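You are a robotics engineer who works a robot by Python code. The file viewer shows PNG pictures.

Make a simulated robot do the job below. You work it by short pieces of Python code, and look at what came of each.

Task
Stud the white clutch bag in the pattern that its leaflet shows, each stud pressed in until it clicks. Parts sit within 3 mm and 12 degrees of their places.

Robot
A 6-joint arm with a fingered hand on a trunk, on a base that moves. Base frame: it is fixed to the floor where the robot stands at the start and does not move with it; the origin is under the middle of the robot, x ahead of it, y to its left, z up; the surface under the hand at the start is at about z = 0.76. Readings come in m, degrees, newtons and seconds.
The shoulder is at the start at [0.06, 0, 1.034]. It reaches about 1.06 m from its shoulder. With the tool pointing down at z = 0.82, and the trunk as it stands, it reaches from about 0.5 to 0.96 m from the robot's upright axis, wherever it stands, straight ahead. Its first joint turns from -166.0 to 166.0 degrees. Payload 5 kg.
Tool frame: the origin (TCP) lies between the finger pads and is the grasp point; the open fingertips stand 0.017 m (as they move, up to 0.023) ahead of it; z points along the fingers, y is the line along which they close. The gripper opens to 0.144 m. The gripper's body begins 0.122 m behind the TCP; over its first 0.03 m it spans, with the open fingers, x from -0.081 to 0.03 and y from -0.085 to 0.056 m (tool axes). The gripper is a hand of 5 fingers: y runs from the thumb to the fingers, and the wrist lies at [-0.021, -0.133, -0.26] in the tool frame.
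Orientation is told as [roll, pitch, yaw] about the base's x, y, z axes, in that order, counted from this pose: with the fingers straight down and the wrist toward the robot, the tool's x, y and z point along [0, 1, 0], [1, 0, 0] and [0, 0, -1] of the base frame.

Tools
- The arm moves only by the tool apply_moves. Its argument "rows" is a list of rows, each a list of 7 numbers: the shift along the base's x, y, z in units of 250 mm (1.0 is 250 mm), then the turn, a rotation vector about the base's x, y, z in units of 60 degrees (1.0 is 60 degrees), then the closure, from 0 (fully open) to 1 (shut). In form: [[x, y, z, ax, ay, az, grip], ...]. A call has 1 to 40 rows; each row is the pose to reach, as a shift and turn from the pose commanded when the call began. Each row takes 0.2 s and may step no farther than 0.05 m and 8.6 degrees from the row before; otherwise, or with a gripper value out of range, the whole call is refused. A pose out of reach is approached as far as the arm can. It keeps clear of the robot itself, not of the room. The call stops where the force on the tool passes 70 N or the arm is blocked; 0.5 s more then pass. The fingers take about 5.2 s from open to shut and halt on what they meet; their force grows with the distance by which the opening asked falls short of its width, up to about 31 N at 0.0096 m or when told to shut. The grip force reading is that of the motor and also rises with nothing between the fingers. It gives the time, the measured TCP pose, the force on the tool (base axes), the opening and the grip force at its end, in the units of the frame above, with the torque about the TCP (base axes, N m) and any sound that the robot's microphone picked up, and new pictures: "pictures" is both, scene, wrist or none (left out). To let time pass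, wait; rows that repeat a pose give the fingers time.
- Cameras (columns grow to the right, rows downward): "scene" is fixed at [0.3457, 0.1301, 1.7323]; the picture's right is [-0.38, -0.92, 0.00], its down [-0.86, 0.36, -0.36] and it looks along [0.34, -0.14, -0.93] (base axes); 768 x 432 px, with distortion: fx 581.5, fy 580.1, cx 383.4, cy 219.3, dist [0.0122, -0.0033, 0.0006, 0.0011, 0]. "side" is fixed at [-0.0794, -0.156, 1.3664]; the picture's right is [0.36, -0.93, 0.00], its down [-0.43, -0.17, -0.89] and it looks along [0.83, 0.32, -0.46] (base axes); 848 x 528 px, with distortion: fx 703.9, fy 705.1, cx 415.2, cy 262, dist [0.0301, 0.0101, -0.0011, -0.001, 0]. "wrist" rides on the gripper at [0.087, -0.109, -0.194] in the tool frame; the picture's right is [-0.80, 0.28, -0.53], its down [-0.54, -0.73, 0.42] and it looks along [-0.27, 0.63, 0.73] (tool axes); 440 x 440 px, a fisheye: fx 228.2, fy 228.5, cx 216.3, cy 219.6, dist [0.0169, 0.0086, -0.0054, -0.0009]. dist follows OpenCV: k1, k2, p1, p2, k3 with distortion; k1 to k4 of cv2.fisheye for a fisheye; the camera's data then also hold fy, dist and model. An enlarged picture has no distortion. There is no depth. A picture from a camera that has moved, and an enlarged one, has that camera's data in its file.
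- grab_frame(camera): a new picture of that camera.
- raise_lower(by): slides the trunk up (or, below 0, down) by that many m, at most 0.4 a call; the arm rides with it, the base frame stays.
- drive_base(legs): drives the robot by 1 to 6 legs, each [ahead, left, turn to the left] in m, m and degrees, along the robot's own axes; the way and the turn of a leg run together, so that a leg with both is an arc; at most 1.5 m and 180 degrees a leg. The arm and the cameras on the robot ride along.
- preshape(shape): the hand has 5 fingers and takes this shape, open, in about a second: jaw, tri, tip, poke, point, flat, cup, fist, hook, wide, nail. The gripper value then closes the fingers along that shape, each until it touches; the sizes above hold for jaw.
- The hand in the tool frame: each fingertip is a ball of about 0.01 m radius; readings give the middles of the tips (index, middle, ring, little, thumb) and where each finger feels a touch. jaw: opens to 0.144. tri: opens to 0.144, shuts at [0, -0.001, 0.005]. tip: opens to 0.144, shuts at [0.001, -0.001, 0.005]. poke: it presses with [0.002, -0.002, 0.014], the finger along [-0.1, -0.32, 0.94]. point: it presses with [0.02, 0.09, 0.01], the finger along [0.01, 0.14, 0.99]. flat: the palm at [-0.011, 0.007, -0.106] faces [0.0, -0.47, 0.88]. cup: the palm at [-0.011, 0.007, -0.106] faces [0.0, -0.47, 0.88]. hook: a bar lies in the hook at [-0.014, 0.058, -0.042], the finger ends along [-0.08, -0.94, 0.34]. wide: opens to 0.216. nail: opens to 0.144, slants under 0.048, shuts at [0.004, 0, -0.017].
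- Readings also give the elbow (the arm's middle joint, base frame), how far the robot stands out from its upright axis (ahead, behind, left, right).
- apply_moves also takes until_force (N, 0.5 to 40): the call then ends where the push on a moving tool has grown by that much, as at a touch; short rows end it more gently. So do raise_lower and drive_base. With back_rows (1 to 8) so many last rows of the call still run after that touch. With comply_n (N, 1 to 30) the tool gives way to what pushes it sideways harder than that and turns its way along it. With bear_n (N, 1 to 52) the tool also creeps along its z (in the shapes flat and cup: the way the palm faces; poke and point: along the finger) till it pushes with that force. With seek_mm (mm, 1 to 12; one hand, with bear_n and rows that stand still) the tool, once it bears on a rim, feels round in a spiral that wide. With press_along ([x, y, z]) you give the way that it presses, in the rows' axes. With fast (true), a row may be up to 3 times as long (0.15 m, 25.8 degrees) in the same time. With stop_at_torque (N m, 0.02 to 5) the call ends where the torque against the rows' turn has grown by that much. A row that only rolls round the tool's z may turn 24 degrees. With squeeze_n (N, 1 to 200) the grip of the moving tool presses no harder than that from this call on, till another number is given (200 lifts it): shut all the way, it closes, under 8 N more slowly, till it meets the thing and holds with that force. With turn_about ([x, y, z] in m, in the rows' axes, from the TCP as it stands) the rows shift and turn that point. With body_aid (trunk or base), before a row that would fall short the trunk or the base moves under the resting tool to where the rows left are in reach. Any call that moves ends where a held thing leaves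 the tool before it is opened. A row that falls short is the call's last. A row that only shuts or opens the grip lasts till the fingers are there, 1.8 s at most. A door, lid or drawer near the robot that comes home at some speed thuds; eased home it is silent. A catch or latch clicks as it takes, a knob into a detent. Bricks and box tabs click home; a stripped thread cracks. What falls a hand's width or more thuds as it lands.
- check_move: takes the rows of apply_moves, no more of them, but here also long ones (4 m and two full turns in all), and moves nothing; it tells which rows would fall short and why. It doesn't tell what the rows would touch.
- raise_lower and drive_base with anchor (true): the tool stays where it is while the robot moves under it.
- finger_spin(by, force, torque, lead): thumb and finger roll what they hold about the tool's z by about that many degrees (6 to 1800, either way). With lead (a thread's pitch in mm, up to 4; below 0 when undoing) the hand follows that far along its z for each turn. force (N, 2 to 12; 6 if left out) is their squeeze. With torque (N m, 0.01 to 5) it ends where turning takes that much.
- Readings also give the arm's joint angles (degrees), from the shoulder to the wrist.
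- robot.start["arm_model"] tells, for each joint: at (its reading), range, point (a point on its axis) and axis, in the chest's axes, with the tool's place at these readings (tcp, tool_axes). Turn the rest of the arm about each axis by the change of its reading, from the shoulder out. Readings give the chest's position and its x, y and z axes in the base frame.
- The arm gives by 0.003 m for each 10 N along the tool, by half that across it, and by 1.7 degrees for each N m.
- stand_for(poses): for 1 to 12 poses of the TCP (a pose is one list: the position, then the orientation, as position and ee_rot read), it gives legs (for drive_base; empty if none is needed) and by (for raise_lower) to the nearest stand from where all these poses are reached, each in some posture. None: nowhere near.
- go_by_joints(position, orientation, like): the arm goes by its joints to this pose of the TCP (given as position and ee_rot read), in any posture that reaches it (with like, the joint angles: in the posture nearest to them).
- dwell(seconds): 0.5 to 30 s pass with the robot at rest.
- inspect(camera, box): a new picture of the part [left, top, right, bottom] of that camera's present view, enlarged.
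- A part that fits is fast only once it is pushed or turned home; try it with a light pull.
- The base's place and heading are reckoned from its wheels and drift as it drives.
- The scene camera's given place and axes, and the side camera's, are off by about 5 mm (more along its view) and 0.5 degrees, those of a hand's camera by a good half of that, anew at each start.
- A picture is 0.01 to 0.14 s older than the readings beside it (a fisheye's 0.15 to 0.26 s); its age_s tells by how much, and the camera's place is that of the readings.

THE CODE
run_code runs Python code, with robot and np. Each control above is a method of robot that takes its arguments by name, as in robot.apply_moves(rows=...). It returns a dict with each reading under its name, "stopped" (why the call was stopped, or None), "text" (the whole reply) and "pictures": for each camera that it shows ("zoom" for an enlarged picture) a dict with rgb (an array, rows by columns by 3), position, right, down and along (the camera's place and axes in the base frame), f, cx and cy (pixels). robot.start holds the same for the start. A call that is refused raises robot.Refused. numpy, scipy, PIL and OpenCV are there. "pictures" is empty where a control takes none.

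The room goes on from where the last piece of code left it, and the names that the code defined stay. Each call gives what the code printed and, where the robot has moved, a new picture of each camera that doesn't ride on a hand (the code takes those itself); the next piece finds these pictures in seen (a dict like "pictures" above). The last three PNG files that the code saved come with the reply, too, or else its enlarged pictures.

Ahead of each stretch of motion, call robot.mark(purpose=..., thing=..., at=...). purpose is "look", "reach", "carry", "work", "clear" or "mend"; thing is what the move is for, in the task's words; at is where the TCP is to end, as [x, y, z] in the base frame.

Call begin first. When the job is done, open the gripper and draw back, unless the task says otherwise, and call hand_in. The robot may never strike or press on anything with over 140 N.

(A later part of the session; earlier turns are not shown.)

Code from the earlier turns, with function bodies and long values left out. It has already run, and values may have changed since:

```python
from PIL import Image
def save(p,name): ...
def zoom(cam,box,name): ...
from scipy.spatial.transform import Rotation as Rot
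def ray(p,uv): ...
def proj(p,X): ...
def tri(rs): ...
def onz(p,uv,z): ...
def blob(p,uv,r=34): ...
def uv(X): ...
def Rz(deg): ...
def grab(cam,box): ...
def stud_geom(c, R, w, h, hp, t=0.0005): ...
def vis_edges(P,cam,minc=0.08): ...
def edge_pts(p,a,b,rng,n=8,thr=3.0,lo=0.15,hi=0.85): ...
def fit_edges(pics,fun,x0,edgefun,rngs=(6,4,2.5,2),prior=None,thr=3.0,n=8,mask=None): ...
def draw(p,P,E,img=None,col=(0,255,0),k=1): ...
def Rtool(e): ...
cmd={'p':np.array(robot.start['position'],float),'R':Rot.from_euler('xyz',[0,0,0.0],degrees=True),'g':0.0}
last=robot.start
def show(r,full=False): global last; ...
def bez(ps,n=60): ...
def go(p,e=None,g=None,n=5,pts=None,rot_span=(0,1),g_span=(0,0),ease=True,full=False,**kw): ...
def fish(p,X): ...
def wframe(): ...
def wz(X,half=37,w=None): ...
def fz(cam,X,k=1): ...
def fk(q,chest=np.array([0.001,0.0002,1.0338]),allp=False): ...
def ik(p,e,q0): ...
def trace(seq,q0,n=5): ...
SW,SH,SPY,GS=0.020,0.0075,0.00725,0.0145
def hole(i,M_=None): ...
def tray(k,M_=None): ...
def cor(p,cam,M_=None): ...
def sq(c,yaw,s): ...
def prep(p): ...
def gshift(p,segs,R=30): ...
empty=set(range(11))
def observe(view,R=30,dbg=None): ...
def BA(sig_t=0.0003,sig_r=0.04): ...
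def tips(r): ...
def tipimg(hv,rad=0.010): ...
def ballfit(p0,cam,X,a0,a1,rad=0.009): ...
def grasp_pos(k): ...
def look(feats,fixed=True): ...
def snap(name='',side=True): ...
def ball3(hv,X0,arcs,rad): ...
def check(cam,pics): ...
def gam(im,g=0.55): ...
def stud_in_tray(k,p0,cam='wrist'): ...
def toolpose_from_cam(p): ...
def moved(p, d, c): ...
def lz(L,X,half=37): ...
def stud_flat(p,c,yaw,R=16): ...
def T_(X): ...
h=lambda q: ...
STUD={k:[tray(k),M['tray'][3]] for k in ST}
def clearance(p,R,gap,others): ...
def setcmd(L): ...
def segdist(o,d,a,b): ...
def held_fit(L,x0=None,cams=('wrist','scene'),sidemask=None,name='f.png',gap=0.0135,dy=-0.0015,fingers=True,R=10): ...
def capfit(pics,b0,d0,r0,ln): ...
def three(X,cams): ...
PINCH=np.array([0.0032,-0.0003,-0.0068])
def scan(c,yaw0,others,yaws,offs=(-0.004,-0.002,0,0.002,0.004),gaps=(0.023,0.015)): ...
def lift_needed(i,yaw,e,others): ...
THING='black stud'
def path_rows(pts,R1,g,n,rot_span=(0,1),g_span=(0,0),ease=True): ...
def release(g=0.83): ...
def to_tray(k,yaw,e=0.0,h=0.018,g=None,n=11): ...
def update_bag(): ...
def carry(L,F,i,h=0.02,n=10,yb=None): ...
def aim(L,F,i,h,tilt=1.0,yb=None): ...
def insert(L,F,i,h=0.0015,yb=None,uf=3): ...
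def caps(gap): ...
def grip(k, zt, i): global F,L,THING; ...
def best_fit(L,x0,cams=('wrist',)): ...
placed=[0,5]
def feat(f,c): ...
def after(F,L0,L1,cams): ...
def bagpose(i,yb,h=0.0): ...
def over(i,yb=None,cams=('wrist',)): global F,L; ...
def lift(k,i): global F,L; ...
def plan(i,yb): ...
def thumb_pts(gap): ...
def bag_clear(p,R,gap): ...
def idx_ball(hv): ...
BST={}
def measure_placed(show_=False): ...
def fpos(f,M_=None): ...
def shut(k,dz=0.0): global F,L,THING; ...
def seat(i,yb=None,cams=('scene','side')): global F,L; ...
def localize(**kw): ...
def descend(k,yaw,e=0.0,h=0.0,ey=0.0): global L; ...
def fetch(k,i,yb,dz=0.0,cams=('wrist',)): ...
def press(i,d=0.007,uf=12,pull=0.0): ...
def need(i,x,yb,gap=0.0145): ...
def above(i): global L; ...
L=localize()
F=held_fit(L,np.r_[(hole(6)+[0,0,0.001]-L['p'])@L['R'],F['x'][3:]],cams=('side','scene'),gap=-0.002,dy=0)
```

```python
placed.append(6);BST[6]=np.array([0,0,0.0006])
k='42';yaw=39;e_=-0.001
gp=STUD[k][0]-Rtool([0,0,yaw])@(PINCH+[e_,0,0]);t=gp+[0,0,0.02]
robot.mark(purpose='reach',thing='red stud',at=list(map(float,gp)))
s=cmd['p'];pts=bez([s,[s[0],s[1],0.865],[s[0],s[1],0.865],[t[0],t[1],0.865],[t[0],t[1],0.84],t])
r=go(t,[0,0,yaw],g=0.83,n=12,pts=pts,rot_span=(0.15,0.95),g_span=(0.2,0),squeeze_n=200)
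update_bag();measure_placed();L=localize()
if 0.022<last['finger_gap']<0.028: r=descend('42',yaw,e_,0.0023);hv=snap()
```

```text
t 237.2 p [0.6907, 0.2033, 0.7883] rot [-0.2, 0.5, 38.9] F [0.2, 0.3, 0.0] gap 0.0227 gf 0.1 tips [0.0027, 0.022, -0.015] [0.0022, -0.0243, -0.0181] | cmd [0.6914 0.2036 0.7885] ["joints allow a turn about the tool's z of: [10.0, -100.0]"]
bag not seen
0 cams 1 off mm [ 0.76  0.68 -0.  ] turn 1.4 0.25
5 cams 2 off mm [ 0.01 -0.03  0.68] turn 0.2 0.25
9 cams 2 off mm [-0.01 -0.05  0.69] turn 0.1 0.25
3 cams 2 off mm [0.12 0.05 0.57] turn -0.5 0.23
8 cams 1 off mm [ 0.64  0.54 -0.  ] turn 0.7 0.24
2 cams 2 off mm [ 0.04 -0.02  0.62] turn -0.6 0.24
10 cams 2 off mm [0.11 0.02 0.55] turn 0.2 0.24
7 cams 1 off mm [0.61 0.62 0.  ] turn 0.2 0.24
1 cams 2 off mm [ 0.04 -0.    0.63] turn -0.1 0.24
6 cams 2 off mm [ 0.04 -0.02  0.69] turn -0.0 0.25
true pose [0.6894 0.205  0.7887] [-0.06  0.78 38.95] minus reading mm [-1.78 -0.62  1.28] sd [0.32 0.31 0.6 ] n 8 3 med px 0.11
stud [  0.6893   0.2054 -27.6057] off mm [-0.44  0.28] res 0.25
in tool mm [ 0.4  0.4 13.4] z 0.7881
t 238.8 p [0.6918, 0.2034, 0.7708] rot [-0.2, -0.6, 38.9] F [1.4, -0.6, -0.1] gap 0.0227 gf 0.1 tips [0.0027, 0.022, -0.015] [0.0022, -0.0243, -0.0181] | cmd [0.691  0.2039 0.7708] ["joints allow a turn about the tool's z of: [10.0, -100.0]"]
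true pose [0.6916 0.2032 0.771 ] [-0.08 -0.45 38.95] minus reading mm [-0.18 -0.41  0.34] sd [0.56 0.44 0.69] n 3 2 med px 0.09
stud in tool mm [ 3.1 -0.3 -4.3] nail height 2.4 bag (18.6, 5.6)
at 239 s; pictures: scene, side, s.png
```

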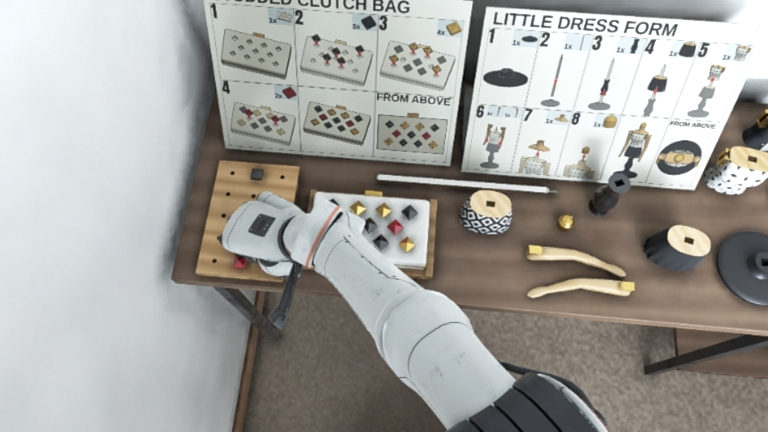

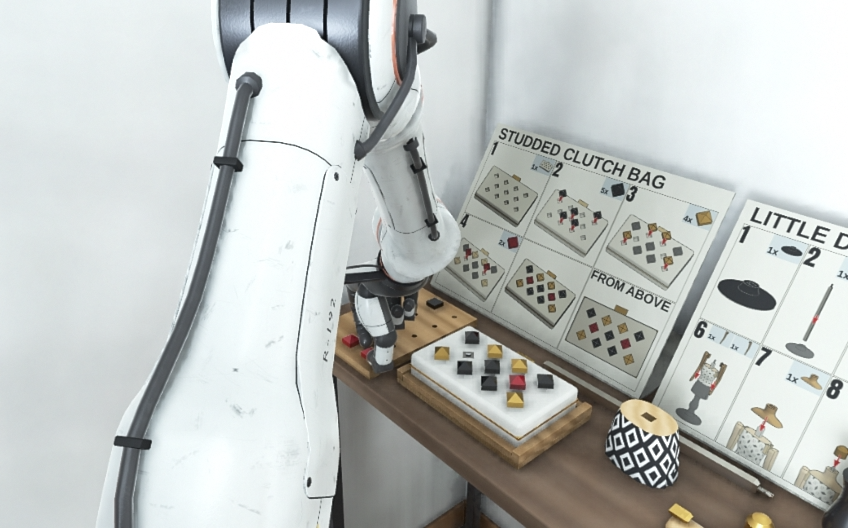

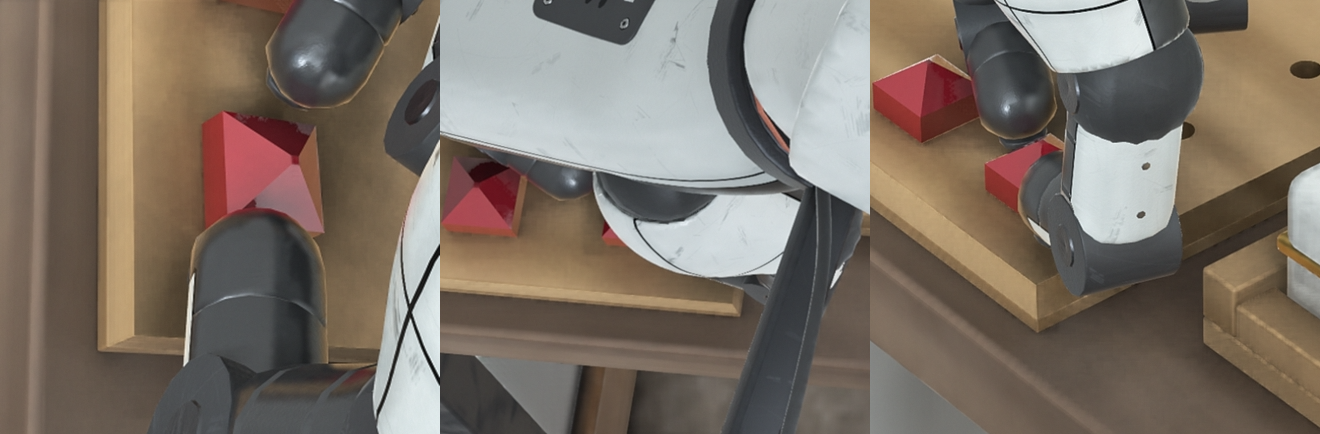

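```python
if fetch('42',4,135):
    Fw=F
    F=held_fit(L,F['x'],cams=('scene','side'),R=4,name='f2.png');print('tip-hole',(F['c']+F['R']@[0,0,-0.0083]-hole(4))*1000)
    print(need(4,F['x'],135),need(4,F['x'],135,0.021))
    Image.fromarray(gam(fz('side',F['c'],0.7)['rgb'],0.7)).save('b.png')
```

```text
t 239.9 p [0.6931, 0.2038, 0.772] rot [-0.1, -0.5, 38.8] F [0.3, 0.3, 1.2] gap 0.015 gf 4.7 tips [0.0041, 0.0175, -0.016] [0.0035, -0.0176, -0.0177] | cmd [0.6916 0.2032 0.771 ] ['mean force: [-0.32, -0.09, 0.51]', 'touch: [[-0.0021, 0.0092, -0.0078], -, -, -, [0.0019, -0.0113, -0.0088]]', "joints allow a turn about the tool's z of: [10.0, -100.0]"]
true pose [0.6917 0.2034 0.7713] [ 0.05 -0.51 38.93] minus reading mm [-0.49  0.04 -0.48] sd [0.56 0.44 0.7 ] n 3 2 med px 0.05
held: tool mm [ 4.1  -0.78 -5.04] deg [ 0.3 -0.1 -5.4] res 0.02 n 115 world [0.6885 0.2061 0.7764] [-0.  -0.2 44.3]
t 241.1 p [0.6925, 0.2054, 0.7898] rot [-0.1, -0.6, 38.9] F [0.4, 0.7, -0.7] gap 0.0133 gf 4.8 tips [0.0053, 0.0162, -0.0163] [0.0035, -0.0176, -0.0177] | cmd [0.6917 0.2034 0.7893] ['touch: [[-0.0023, 0.0087, -0.007], -, -, -, [-0.001, -0.0118, -0.0068]]', "joints allow a turn about the tool's z of: [10.0, -100.0]"]
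true pose [0.6912 0.2042 0.7892] [ 0.03 -0.33 38.91] minus reading mm [-1.25 -0.55 -1.3 ] sd [0.31 0.27 0.56] n 9 3 med px 0.07
held: tool mm [ 3.65 -1.19 -3.43] deg [ 1.  -3.9 -6.5] res 0.02 n 115 world [0.6879 0.2062 0.7927] [-3.9  0.9 45.3]
[0.7   0.063 0.857] [  4.   -0.8 101. ] [   5.   53.    0.   56.    2.  105. -145.] 0.0 0.071 0.056
[0.7   0.063 0.807] [  4.   -0.8 101. ] [   5.   57.    0.   58.    4.  100. -146.] 0.0 0.073 0.072
clear {'thumb': -6.3, 'index': -3.0} {'thumb': -6.9, 'index': -4.2}
every row is in reach
fingertips at the last pose, as now bent (base frame): [[0.694, 0.077, 0.824], [0.719, 0.061, 0.887], [0.743, 0.061, 0.894], [0.761, 0.063, 0.901], [0.703, 0.043, 0.825]]
t 244.4 p [0.7016, 0.0633, 0.8276] rot [3.9, -1.2, 100.7] F [0.4, -0.2, 0.2] gap 0.0133 gf 5.0 tips [0.0053, 0.0162, -0.0163] [0.0035, -0.0176, -0.0177] | cmd [0.6997 0.0626 0.8273] ['touch: [[-0.0019, 0.0086, -0.0072], -, -, -, [-0.0011, -0.0105, -0.007]]', "joints allow a turn about the tool's z of: [80.0, -20.0]"]
[5.4, 55.1, 0.0, 57.4, 4.0, 101.9, -145.6]
true pose [0.7018 0.0614 0.8277] [  3.93  -1.29 100.88] minus reading mm [ 0.14 -0.79  0.35] sd [0.06 0.06 0.19] n 7 7 med px 0.1
held: tool mm [ 3.73 -1.41 -3.67] deg [ 0.8 -5.  -6.4] res 0.02 n 115 world [0.6987 0.0593 0.8316] [ -1.2  -0.7 107.3]
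tip-hole [ 2.1651 -1.3752 12.3312]
held: tool mm [ 3.21 -1.11 -2.85] deg [ 1.2 -4.9 -6.2] res 0.24 n 233 world [0.6991 0.0597 0.8308] [ -1.   -0.3 107.1]
tip-hole [ 2.5591 -1.0392 11.4836]
(7.2, 3.4) (7.8, 4.4)
at 244 s; pictures: scene, side, f.png, f2.png, b.png
```

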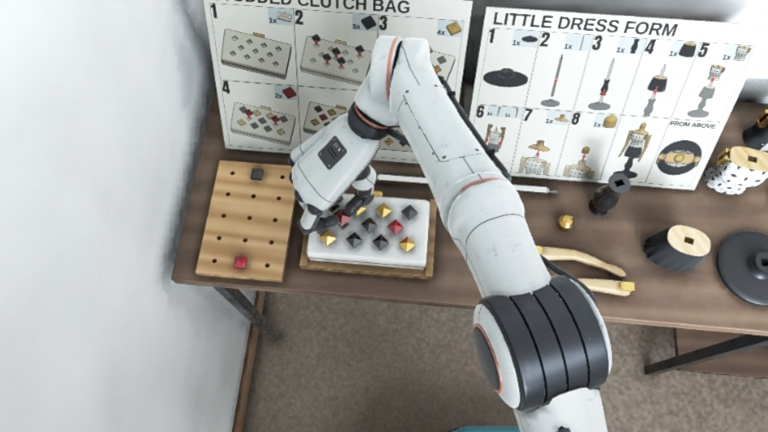

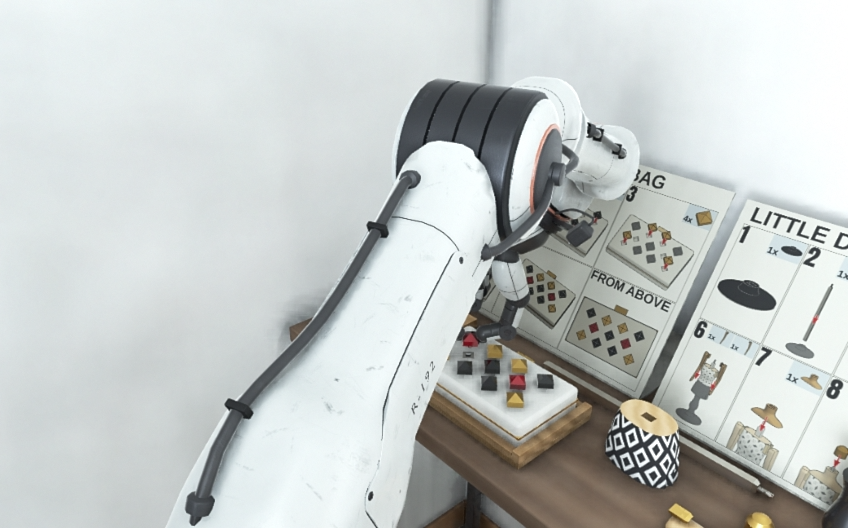

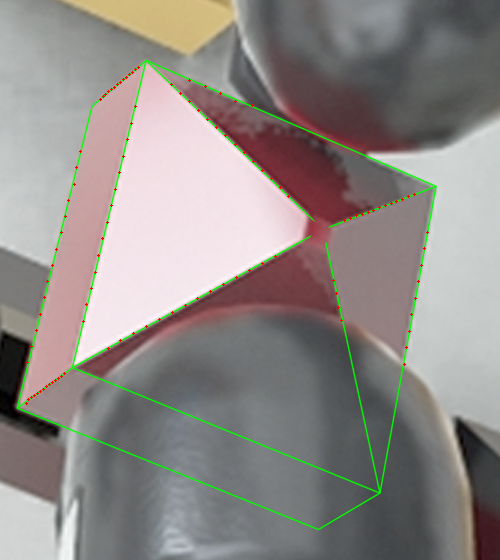

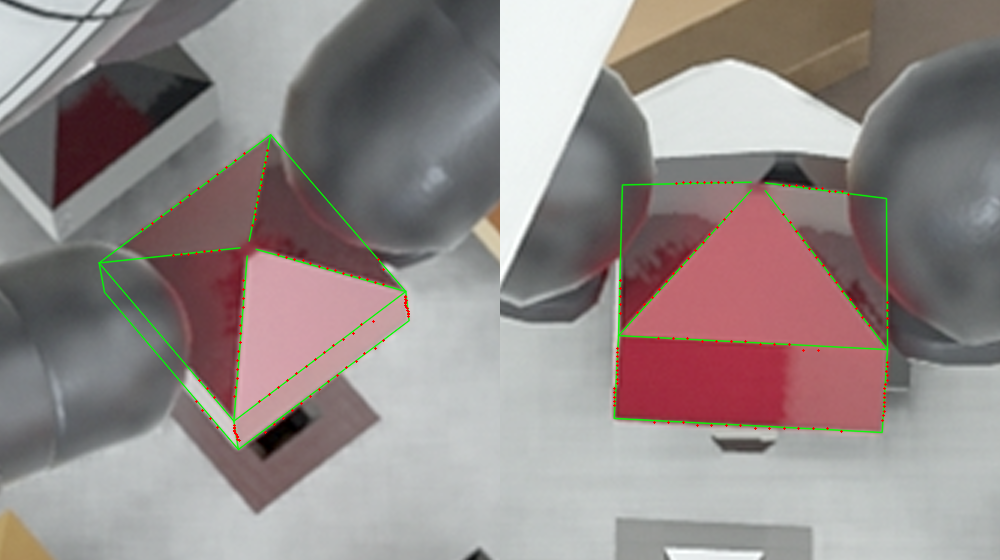

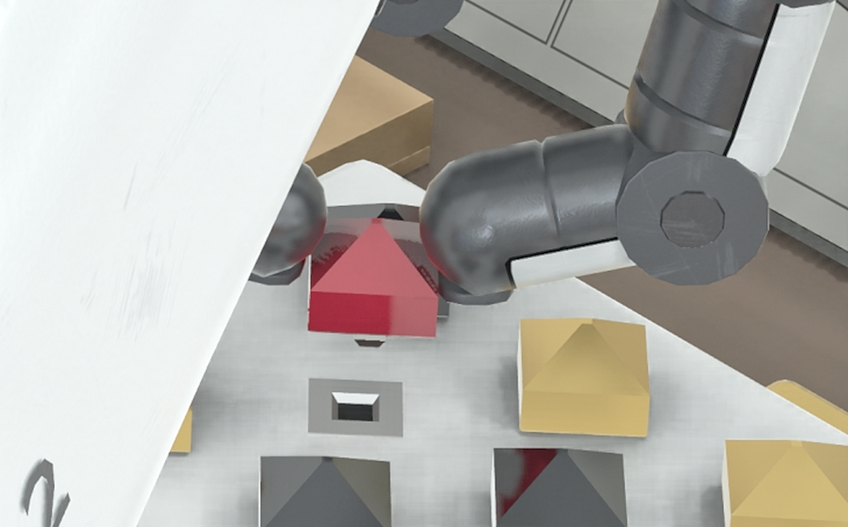

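```python
F1=dict(F);F1['R']=Rot.from_rotvec(L['R'][:,0]*np.radians(-1.5)).as_matrix()@F['R'];F1['c']=F['c']+(F['R']-F1['R'])@[0,0,-0.007]
r=insert(L,F1,4,h=0.0043,yb=135,uf=2.5);empty.discard(4)
L=localize();F=held_fit(L,F['x'],cams=('scene','side'));print((F['c']-hole(4))*1000,'tip',(F['c']+F['R']@[0,0,-0.0083]-hole(4))*1000)
Image.fromarray(gam(fz('side',F['c'],0.7)['rgb'],0.7)).save('b.png')
```

```text
t 246.2 p [0.6987, 0.0632, 0.8127] rot [4.9, 1.0, 101.1] F [0.1, -0.8, 0.9] gap 0.0135 gf 4.6 tips [0.0053, 0.0162, -0.0163] [0.0033, -0.0205, -0.0182] | cmd [0.6993 0.0626 0.8122] ['touch: [[-0.0023, 0.0087, -0.0067], -, -, -, [-0.0024, -0.0189, -0.0091]]', "joints allow a turn about the tool's z of: [80.0, -20.0]"]
true pose [0.6988 0.0627 0.8127] [  5.07   0.76 101.31] minus reading mm [ 0.25 -0.27  0.69] sd [0.05 0.05 0.18] n 7 7 med px 0.22
held: tool mm [ 3.17 -1.13 -2.97] deg [ 1.3 -5.1 -6.3] res 0.24 n 239 world [0.6962 0.0611 0.8159] [  0.1   1.7 107.7]
[-0.4366  0.3095  4.9506] tip [-0.369   0.0659 -3.3456]
at 246 s; pictures: scene, side, f.png, b.png
```

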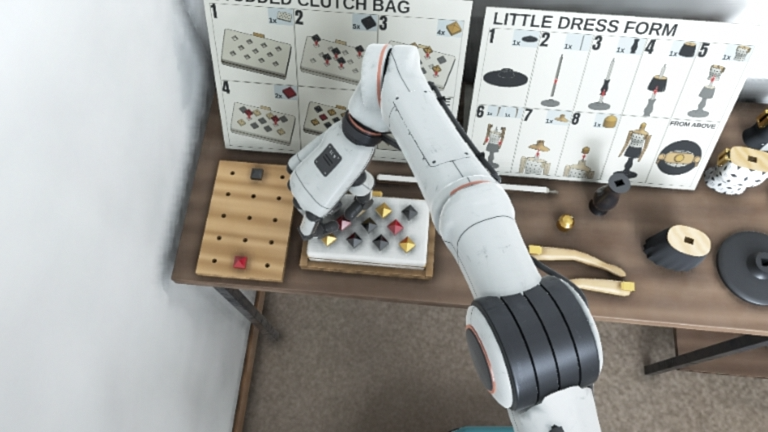

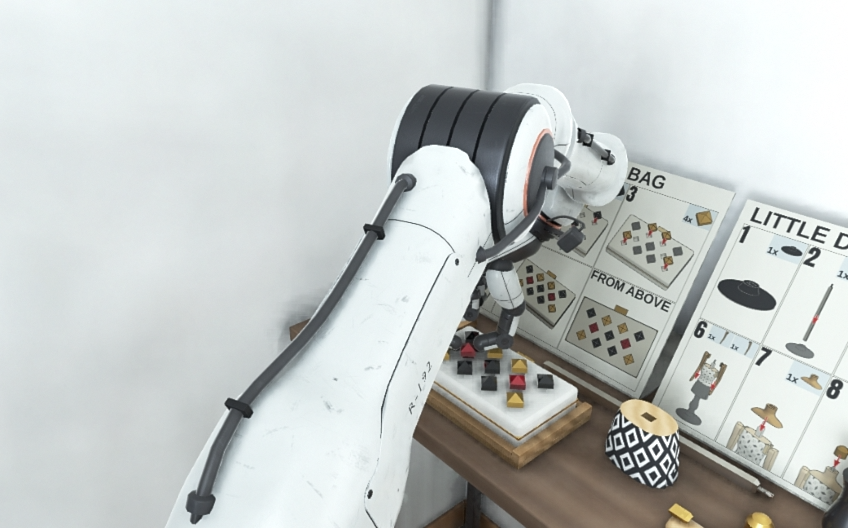

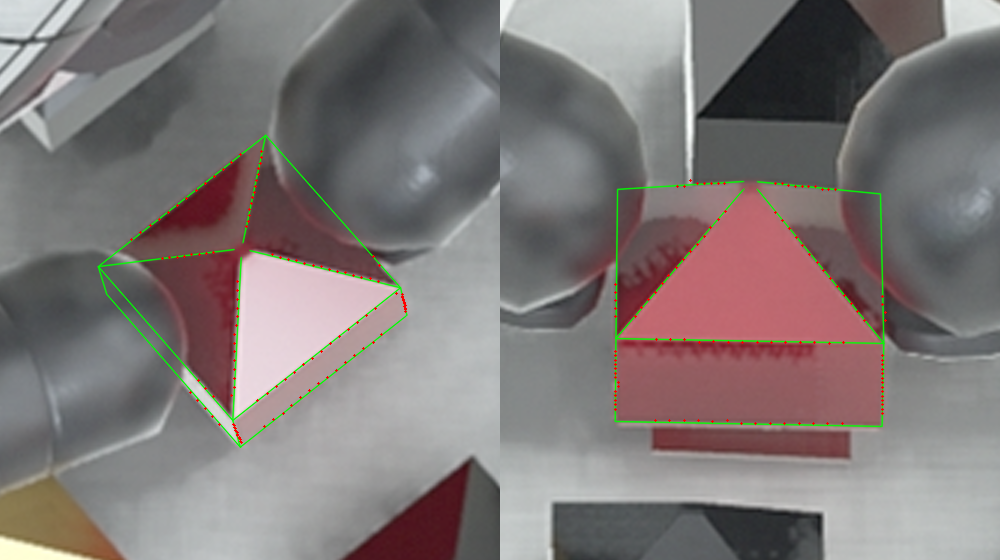

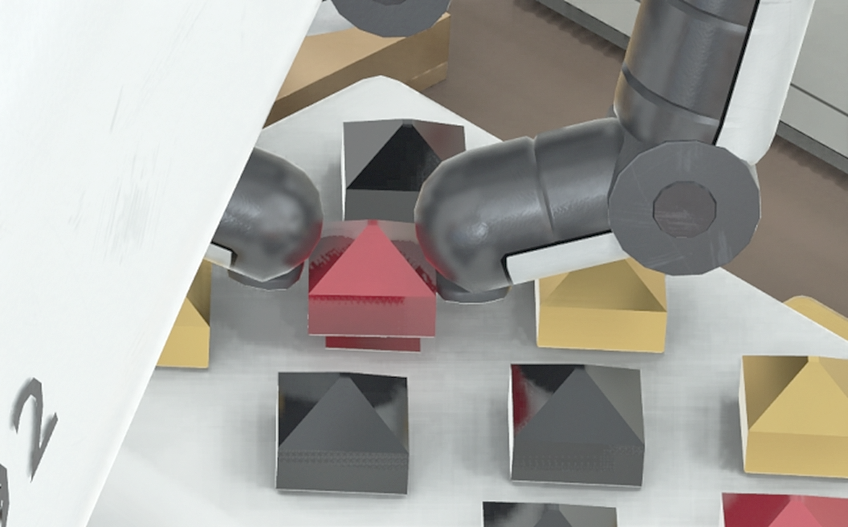

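```python
setcmd(L)
r=go(cmd['p'],g=0.87,n=1,squeeze_n=200)
L=localize();F=held_fit(L,np.r_[(hole(4)+[0,0,0.002]-L['p'])@L['R'],F['x'][3:]],cams=('side','scene'),gap=0.019,dy=0);d=(F['c']-hole(4))*1000;print(d)
if d[2]<2.6 and np.hypot(d[0],d[1])<1:
    above(4)
    setcmd(L)
    r=go(cmd['p']-[0,0,0.0118],n=7,until_force=10)
    L=localize();F=held_fit(L,np.r_[(hole(4)+[0,0,0.001]-L['p'])@L['R'],F['x'][3:]],cams=('side','scene'),gap=-0.002,dy=0);print((F['c']-hole(4))*1000)
Image.fromarray(gam(fz('side',F['c']+[0,0,0.01],0.7)['rgb'],0.7)).save('b.png')
```

```text
t 247.5 p [0.6984, 0.0636, 0.8128] rot [4.9, 1.0, 101.1] F [-0.2, -0.5, 1.9] gap 0.0187 gf 0.1 tips [0.0056, 0.0176, -0.0158] [0.0039, -0.0225, -0.0179] | cmd [0.6988 0.0627 0.8127] ['mean force: [0.3, -0.13, 1.61]', 'touch: [[0.0066, 0.0286, -0.0089], -, -, -, [-0.0042, -0.0386, -0.0128]]', "joints allow a turn about the tool's z of: [80.0, -20.0]"]
true pose [0.6989 0.0634 0.8122] [  5.05   0.83 101.3 ] minus reading mm [ 0.59  0.01 -0.07] sd [0.05 0.05 0.17] n 7 7 med px 0.19
held: tool mm [ 2.78 -1.96 -0.43] deg [-0.3 -5.  -7.1] res 0.25 n 285 world [0.6966 0.0609 0.8129] [  0.1   0.2 108.4]
[-0.0412  0.1642  1.8734]
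t 249.0 p [0.6952, 0.0613, 0.8253] rot [4.9, 1.0, 101.1] F [0.2, 0.1, 0.1] gap 0.0001 gf 0.2 tips [0.0062, 0.0079, -0.0149] [0.0033, -0.0115, -0.0168] | cmd [0.6967 0.0617 0.8253] ["joints allow a turn about the tool's z of: [80.0, -20.0]"]
true pose [0.6971 0.061  0.8246] [  5.05   0.8  101.33] minus reading mm [ 1.   -0.19 -0.2 ] sd [0.05 0.05 0.17] n 7 7 med px 0.11
apex in tool [ 0.8  0.  -2.9]
t 250.9 p [0.6966, 0.0625, 0.8169] rot [5.0, 0.8, 101.1] F [-1.0, -0.1, 7.1] gap 0.0001 gf 4.7 tips [0.0059, 0.0049, -0.017] [0.0028, -0.0121, -0.018] | cmd [0.6971 0.061  0.8128] ["joints allow a turn about the tool's z of: [80.0, -20.0]", 'heard: snap']
true pose [0.6972 0.0621 0.8173] [  4.95   0.8  101.27] minus reading mm [ 0.77 -1.3   0.25] sd [0.05 0.05 0.18] n 7 7 med px 0.19
held: tool mm [ 0.33 -1.22  5.57] deg [-0.2 -5.7 -7. ] res 0.25 n 160 world [0.6967 0.0607 0.8118] [ -0.7   0.3 108.3]
[ 0.0521 -0.1144  0.7652]
at 251 s; pictures: scene, side, f.png, b.png
```

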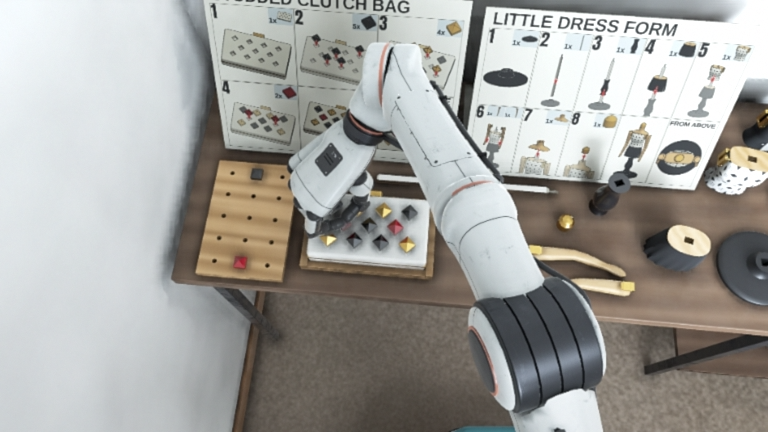

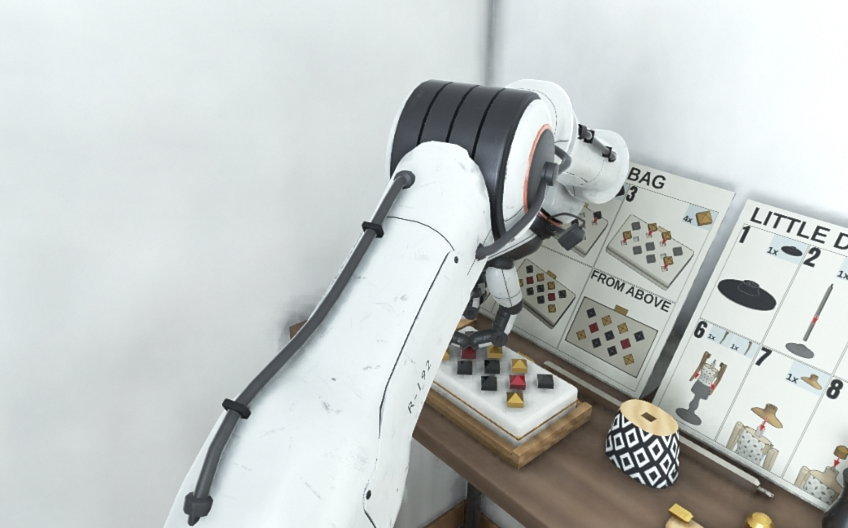

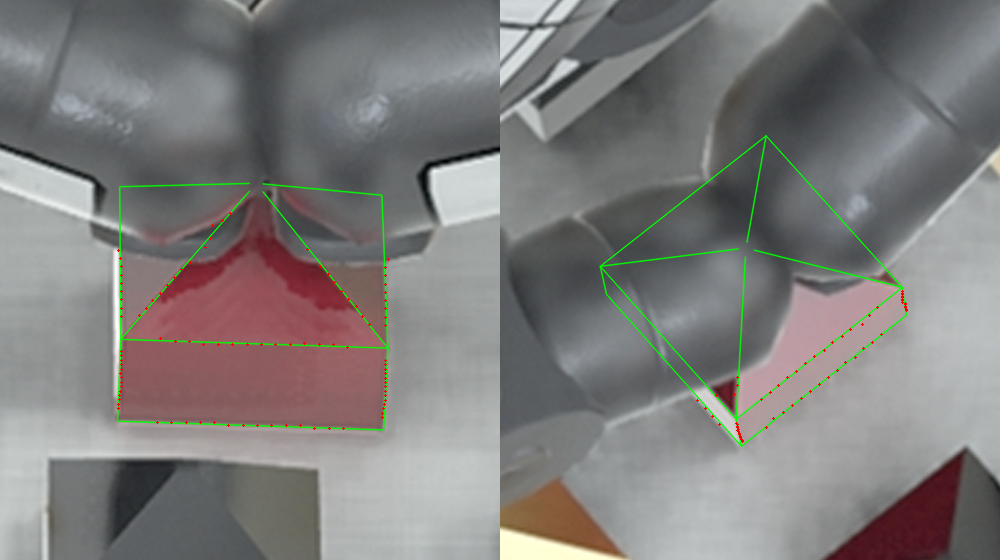

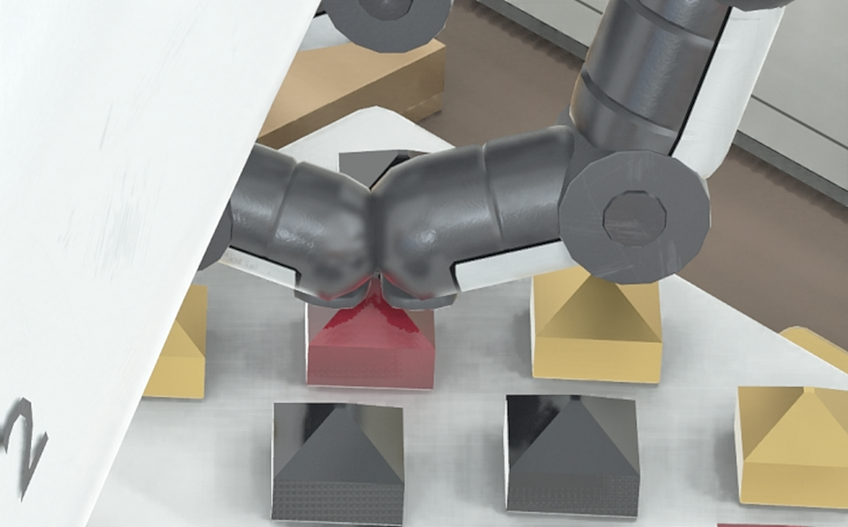

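```python
placed.append(4);BST[4]=np.array([0,0,0.0006])
t=np.array([0.55,-0.11,0.99]);s=cmd['p']
trace([(L['p'],L['e']),(s+[-0.01,-0.01,0.09],[3,0,90]),(t,[0,0,50])],np.array(last['joint angles']),8)
pts=bez([s,s+[0,0,0.14],t])
rows=path_rows(pts,Rot.from_euler('z',50,degrees=True),0.0,16,(0.15,1),(0.2,0))
chk=robot.check_move(rows=rows)['text'];print(chk)
if chk.startswith('every row'):
    robot.mark(purpose='clear',thing='white clutch bag',at=list(map(float,t)))
    r=go(t,[0,0,50],g=0.0,n=22,pts=pts,rot_span=(0.15,1),g_span=(0.15,0),squeeze_n=200)
    measure_placed()
    save(fz('scene',hole(5),1.3),'a.png');save(fz('side',hole(5),1.5),'b.png')
```

```text
[0.687 0.051 0.903] [3, 0, 90] [   7.   43.    0.   68.    8.   96. -135.] 0.0 0.087 0.075
[ 0.55 -0.11  0.99] [0, 0, 50] [  28.    8.    0.  106.   20.   76. -117.] 0.0 0.125 0.096
every row is in reach
fingertips at the last pose, as now bent (base frame): [[0.548, -0.101, 1.007], [0.556, -0.119, 1.07], [0.571, -0.136, 1.081], [0.583, -0.149, 1.088], [0.539, -0.116, 1.008]]
t 256.3 p [0.5494, -0.1087, 0.9902] rot [0.0, 0.0, 50.0] F [0.0, -0.1, 0.8] gap 0.1383 gf 0.0 tips [-0.0004, 0.0825, 0.0041] [-0.0006, -0.0834, 0.0031] | cmd [ 0.55 -0.11  0.99] ["joints allow a turn about the tool's z of: [50.0, -50.0]"]
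0 cams 2 off mm [-0.08  0.7   0.65] turn 1.3 0.23
5 cams 2 off mm [-0.24  0.73  0.69] turn -0.1 0.24
9 cams 2 off mm [-0.3   0.79  0.68] turn 0.0 0.24
3 cams 2 off mm [-0.29  0.74  0.58] turn -0.7 0.23
8 cams 2 off mm [-0.15  0.82  0.56] turn 0.6 0.25
2 cams 2 off mm [-0.25  0.7   0.61] turn -0.6 0.23
10 cams 2 off mm [-0.29  0.85  0.53] turn 0.1 0.24
7 cams 2 off mm [-0.11  0.78  0.62] turn 0.2 0.24
1 cams 2 off mm [-0.16  0.68  0.64] turn -0.4 0.23
6 cams 2 off mm [-0.29  0.76  0.65] turn -0.3 0.24
4 cams 2 off mm [-0.16  0.73  0.69] turn 0.9 0.24
at 256 s; pictures: scene, side, a.png, b.png
```

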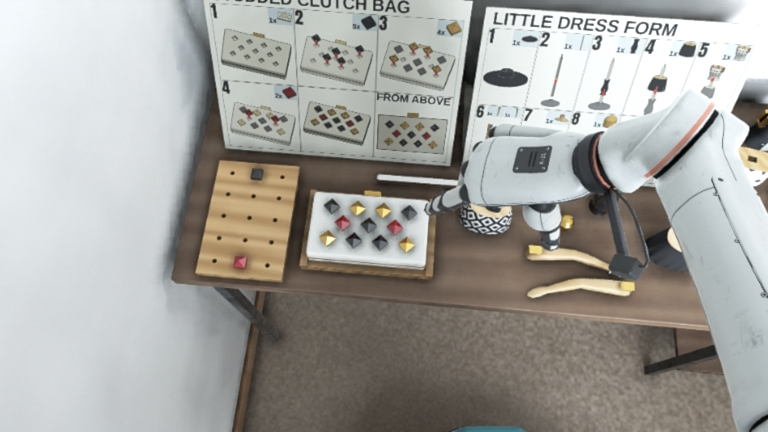

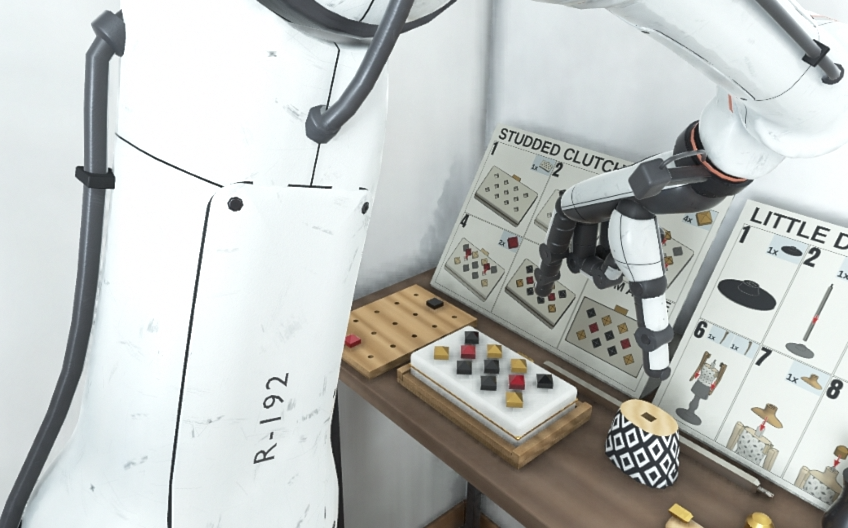

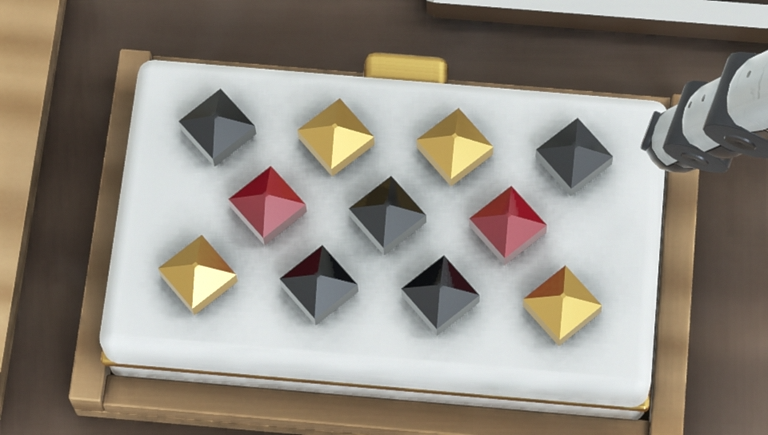

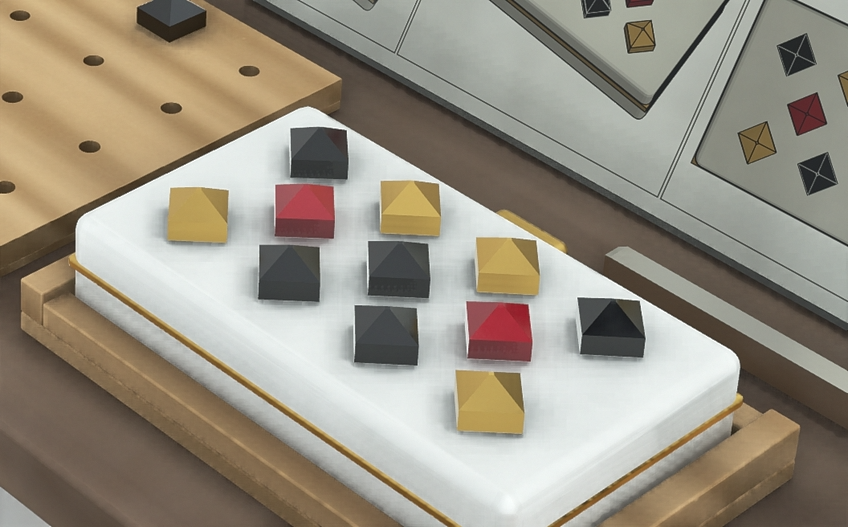

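Request:
hand_in()

```text
Handed in.
```

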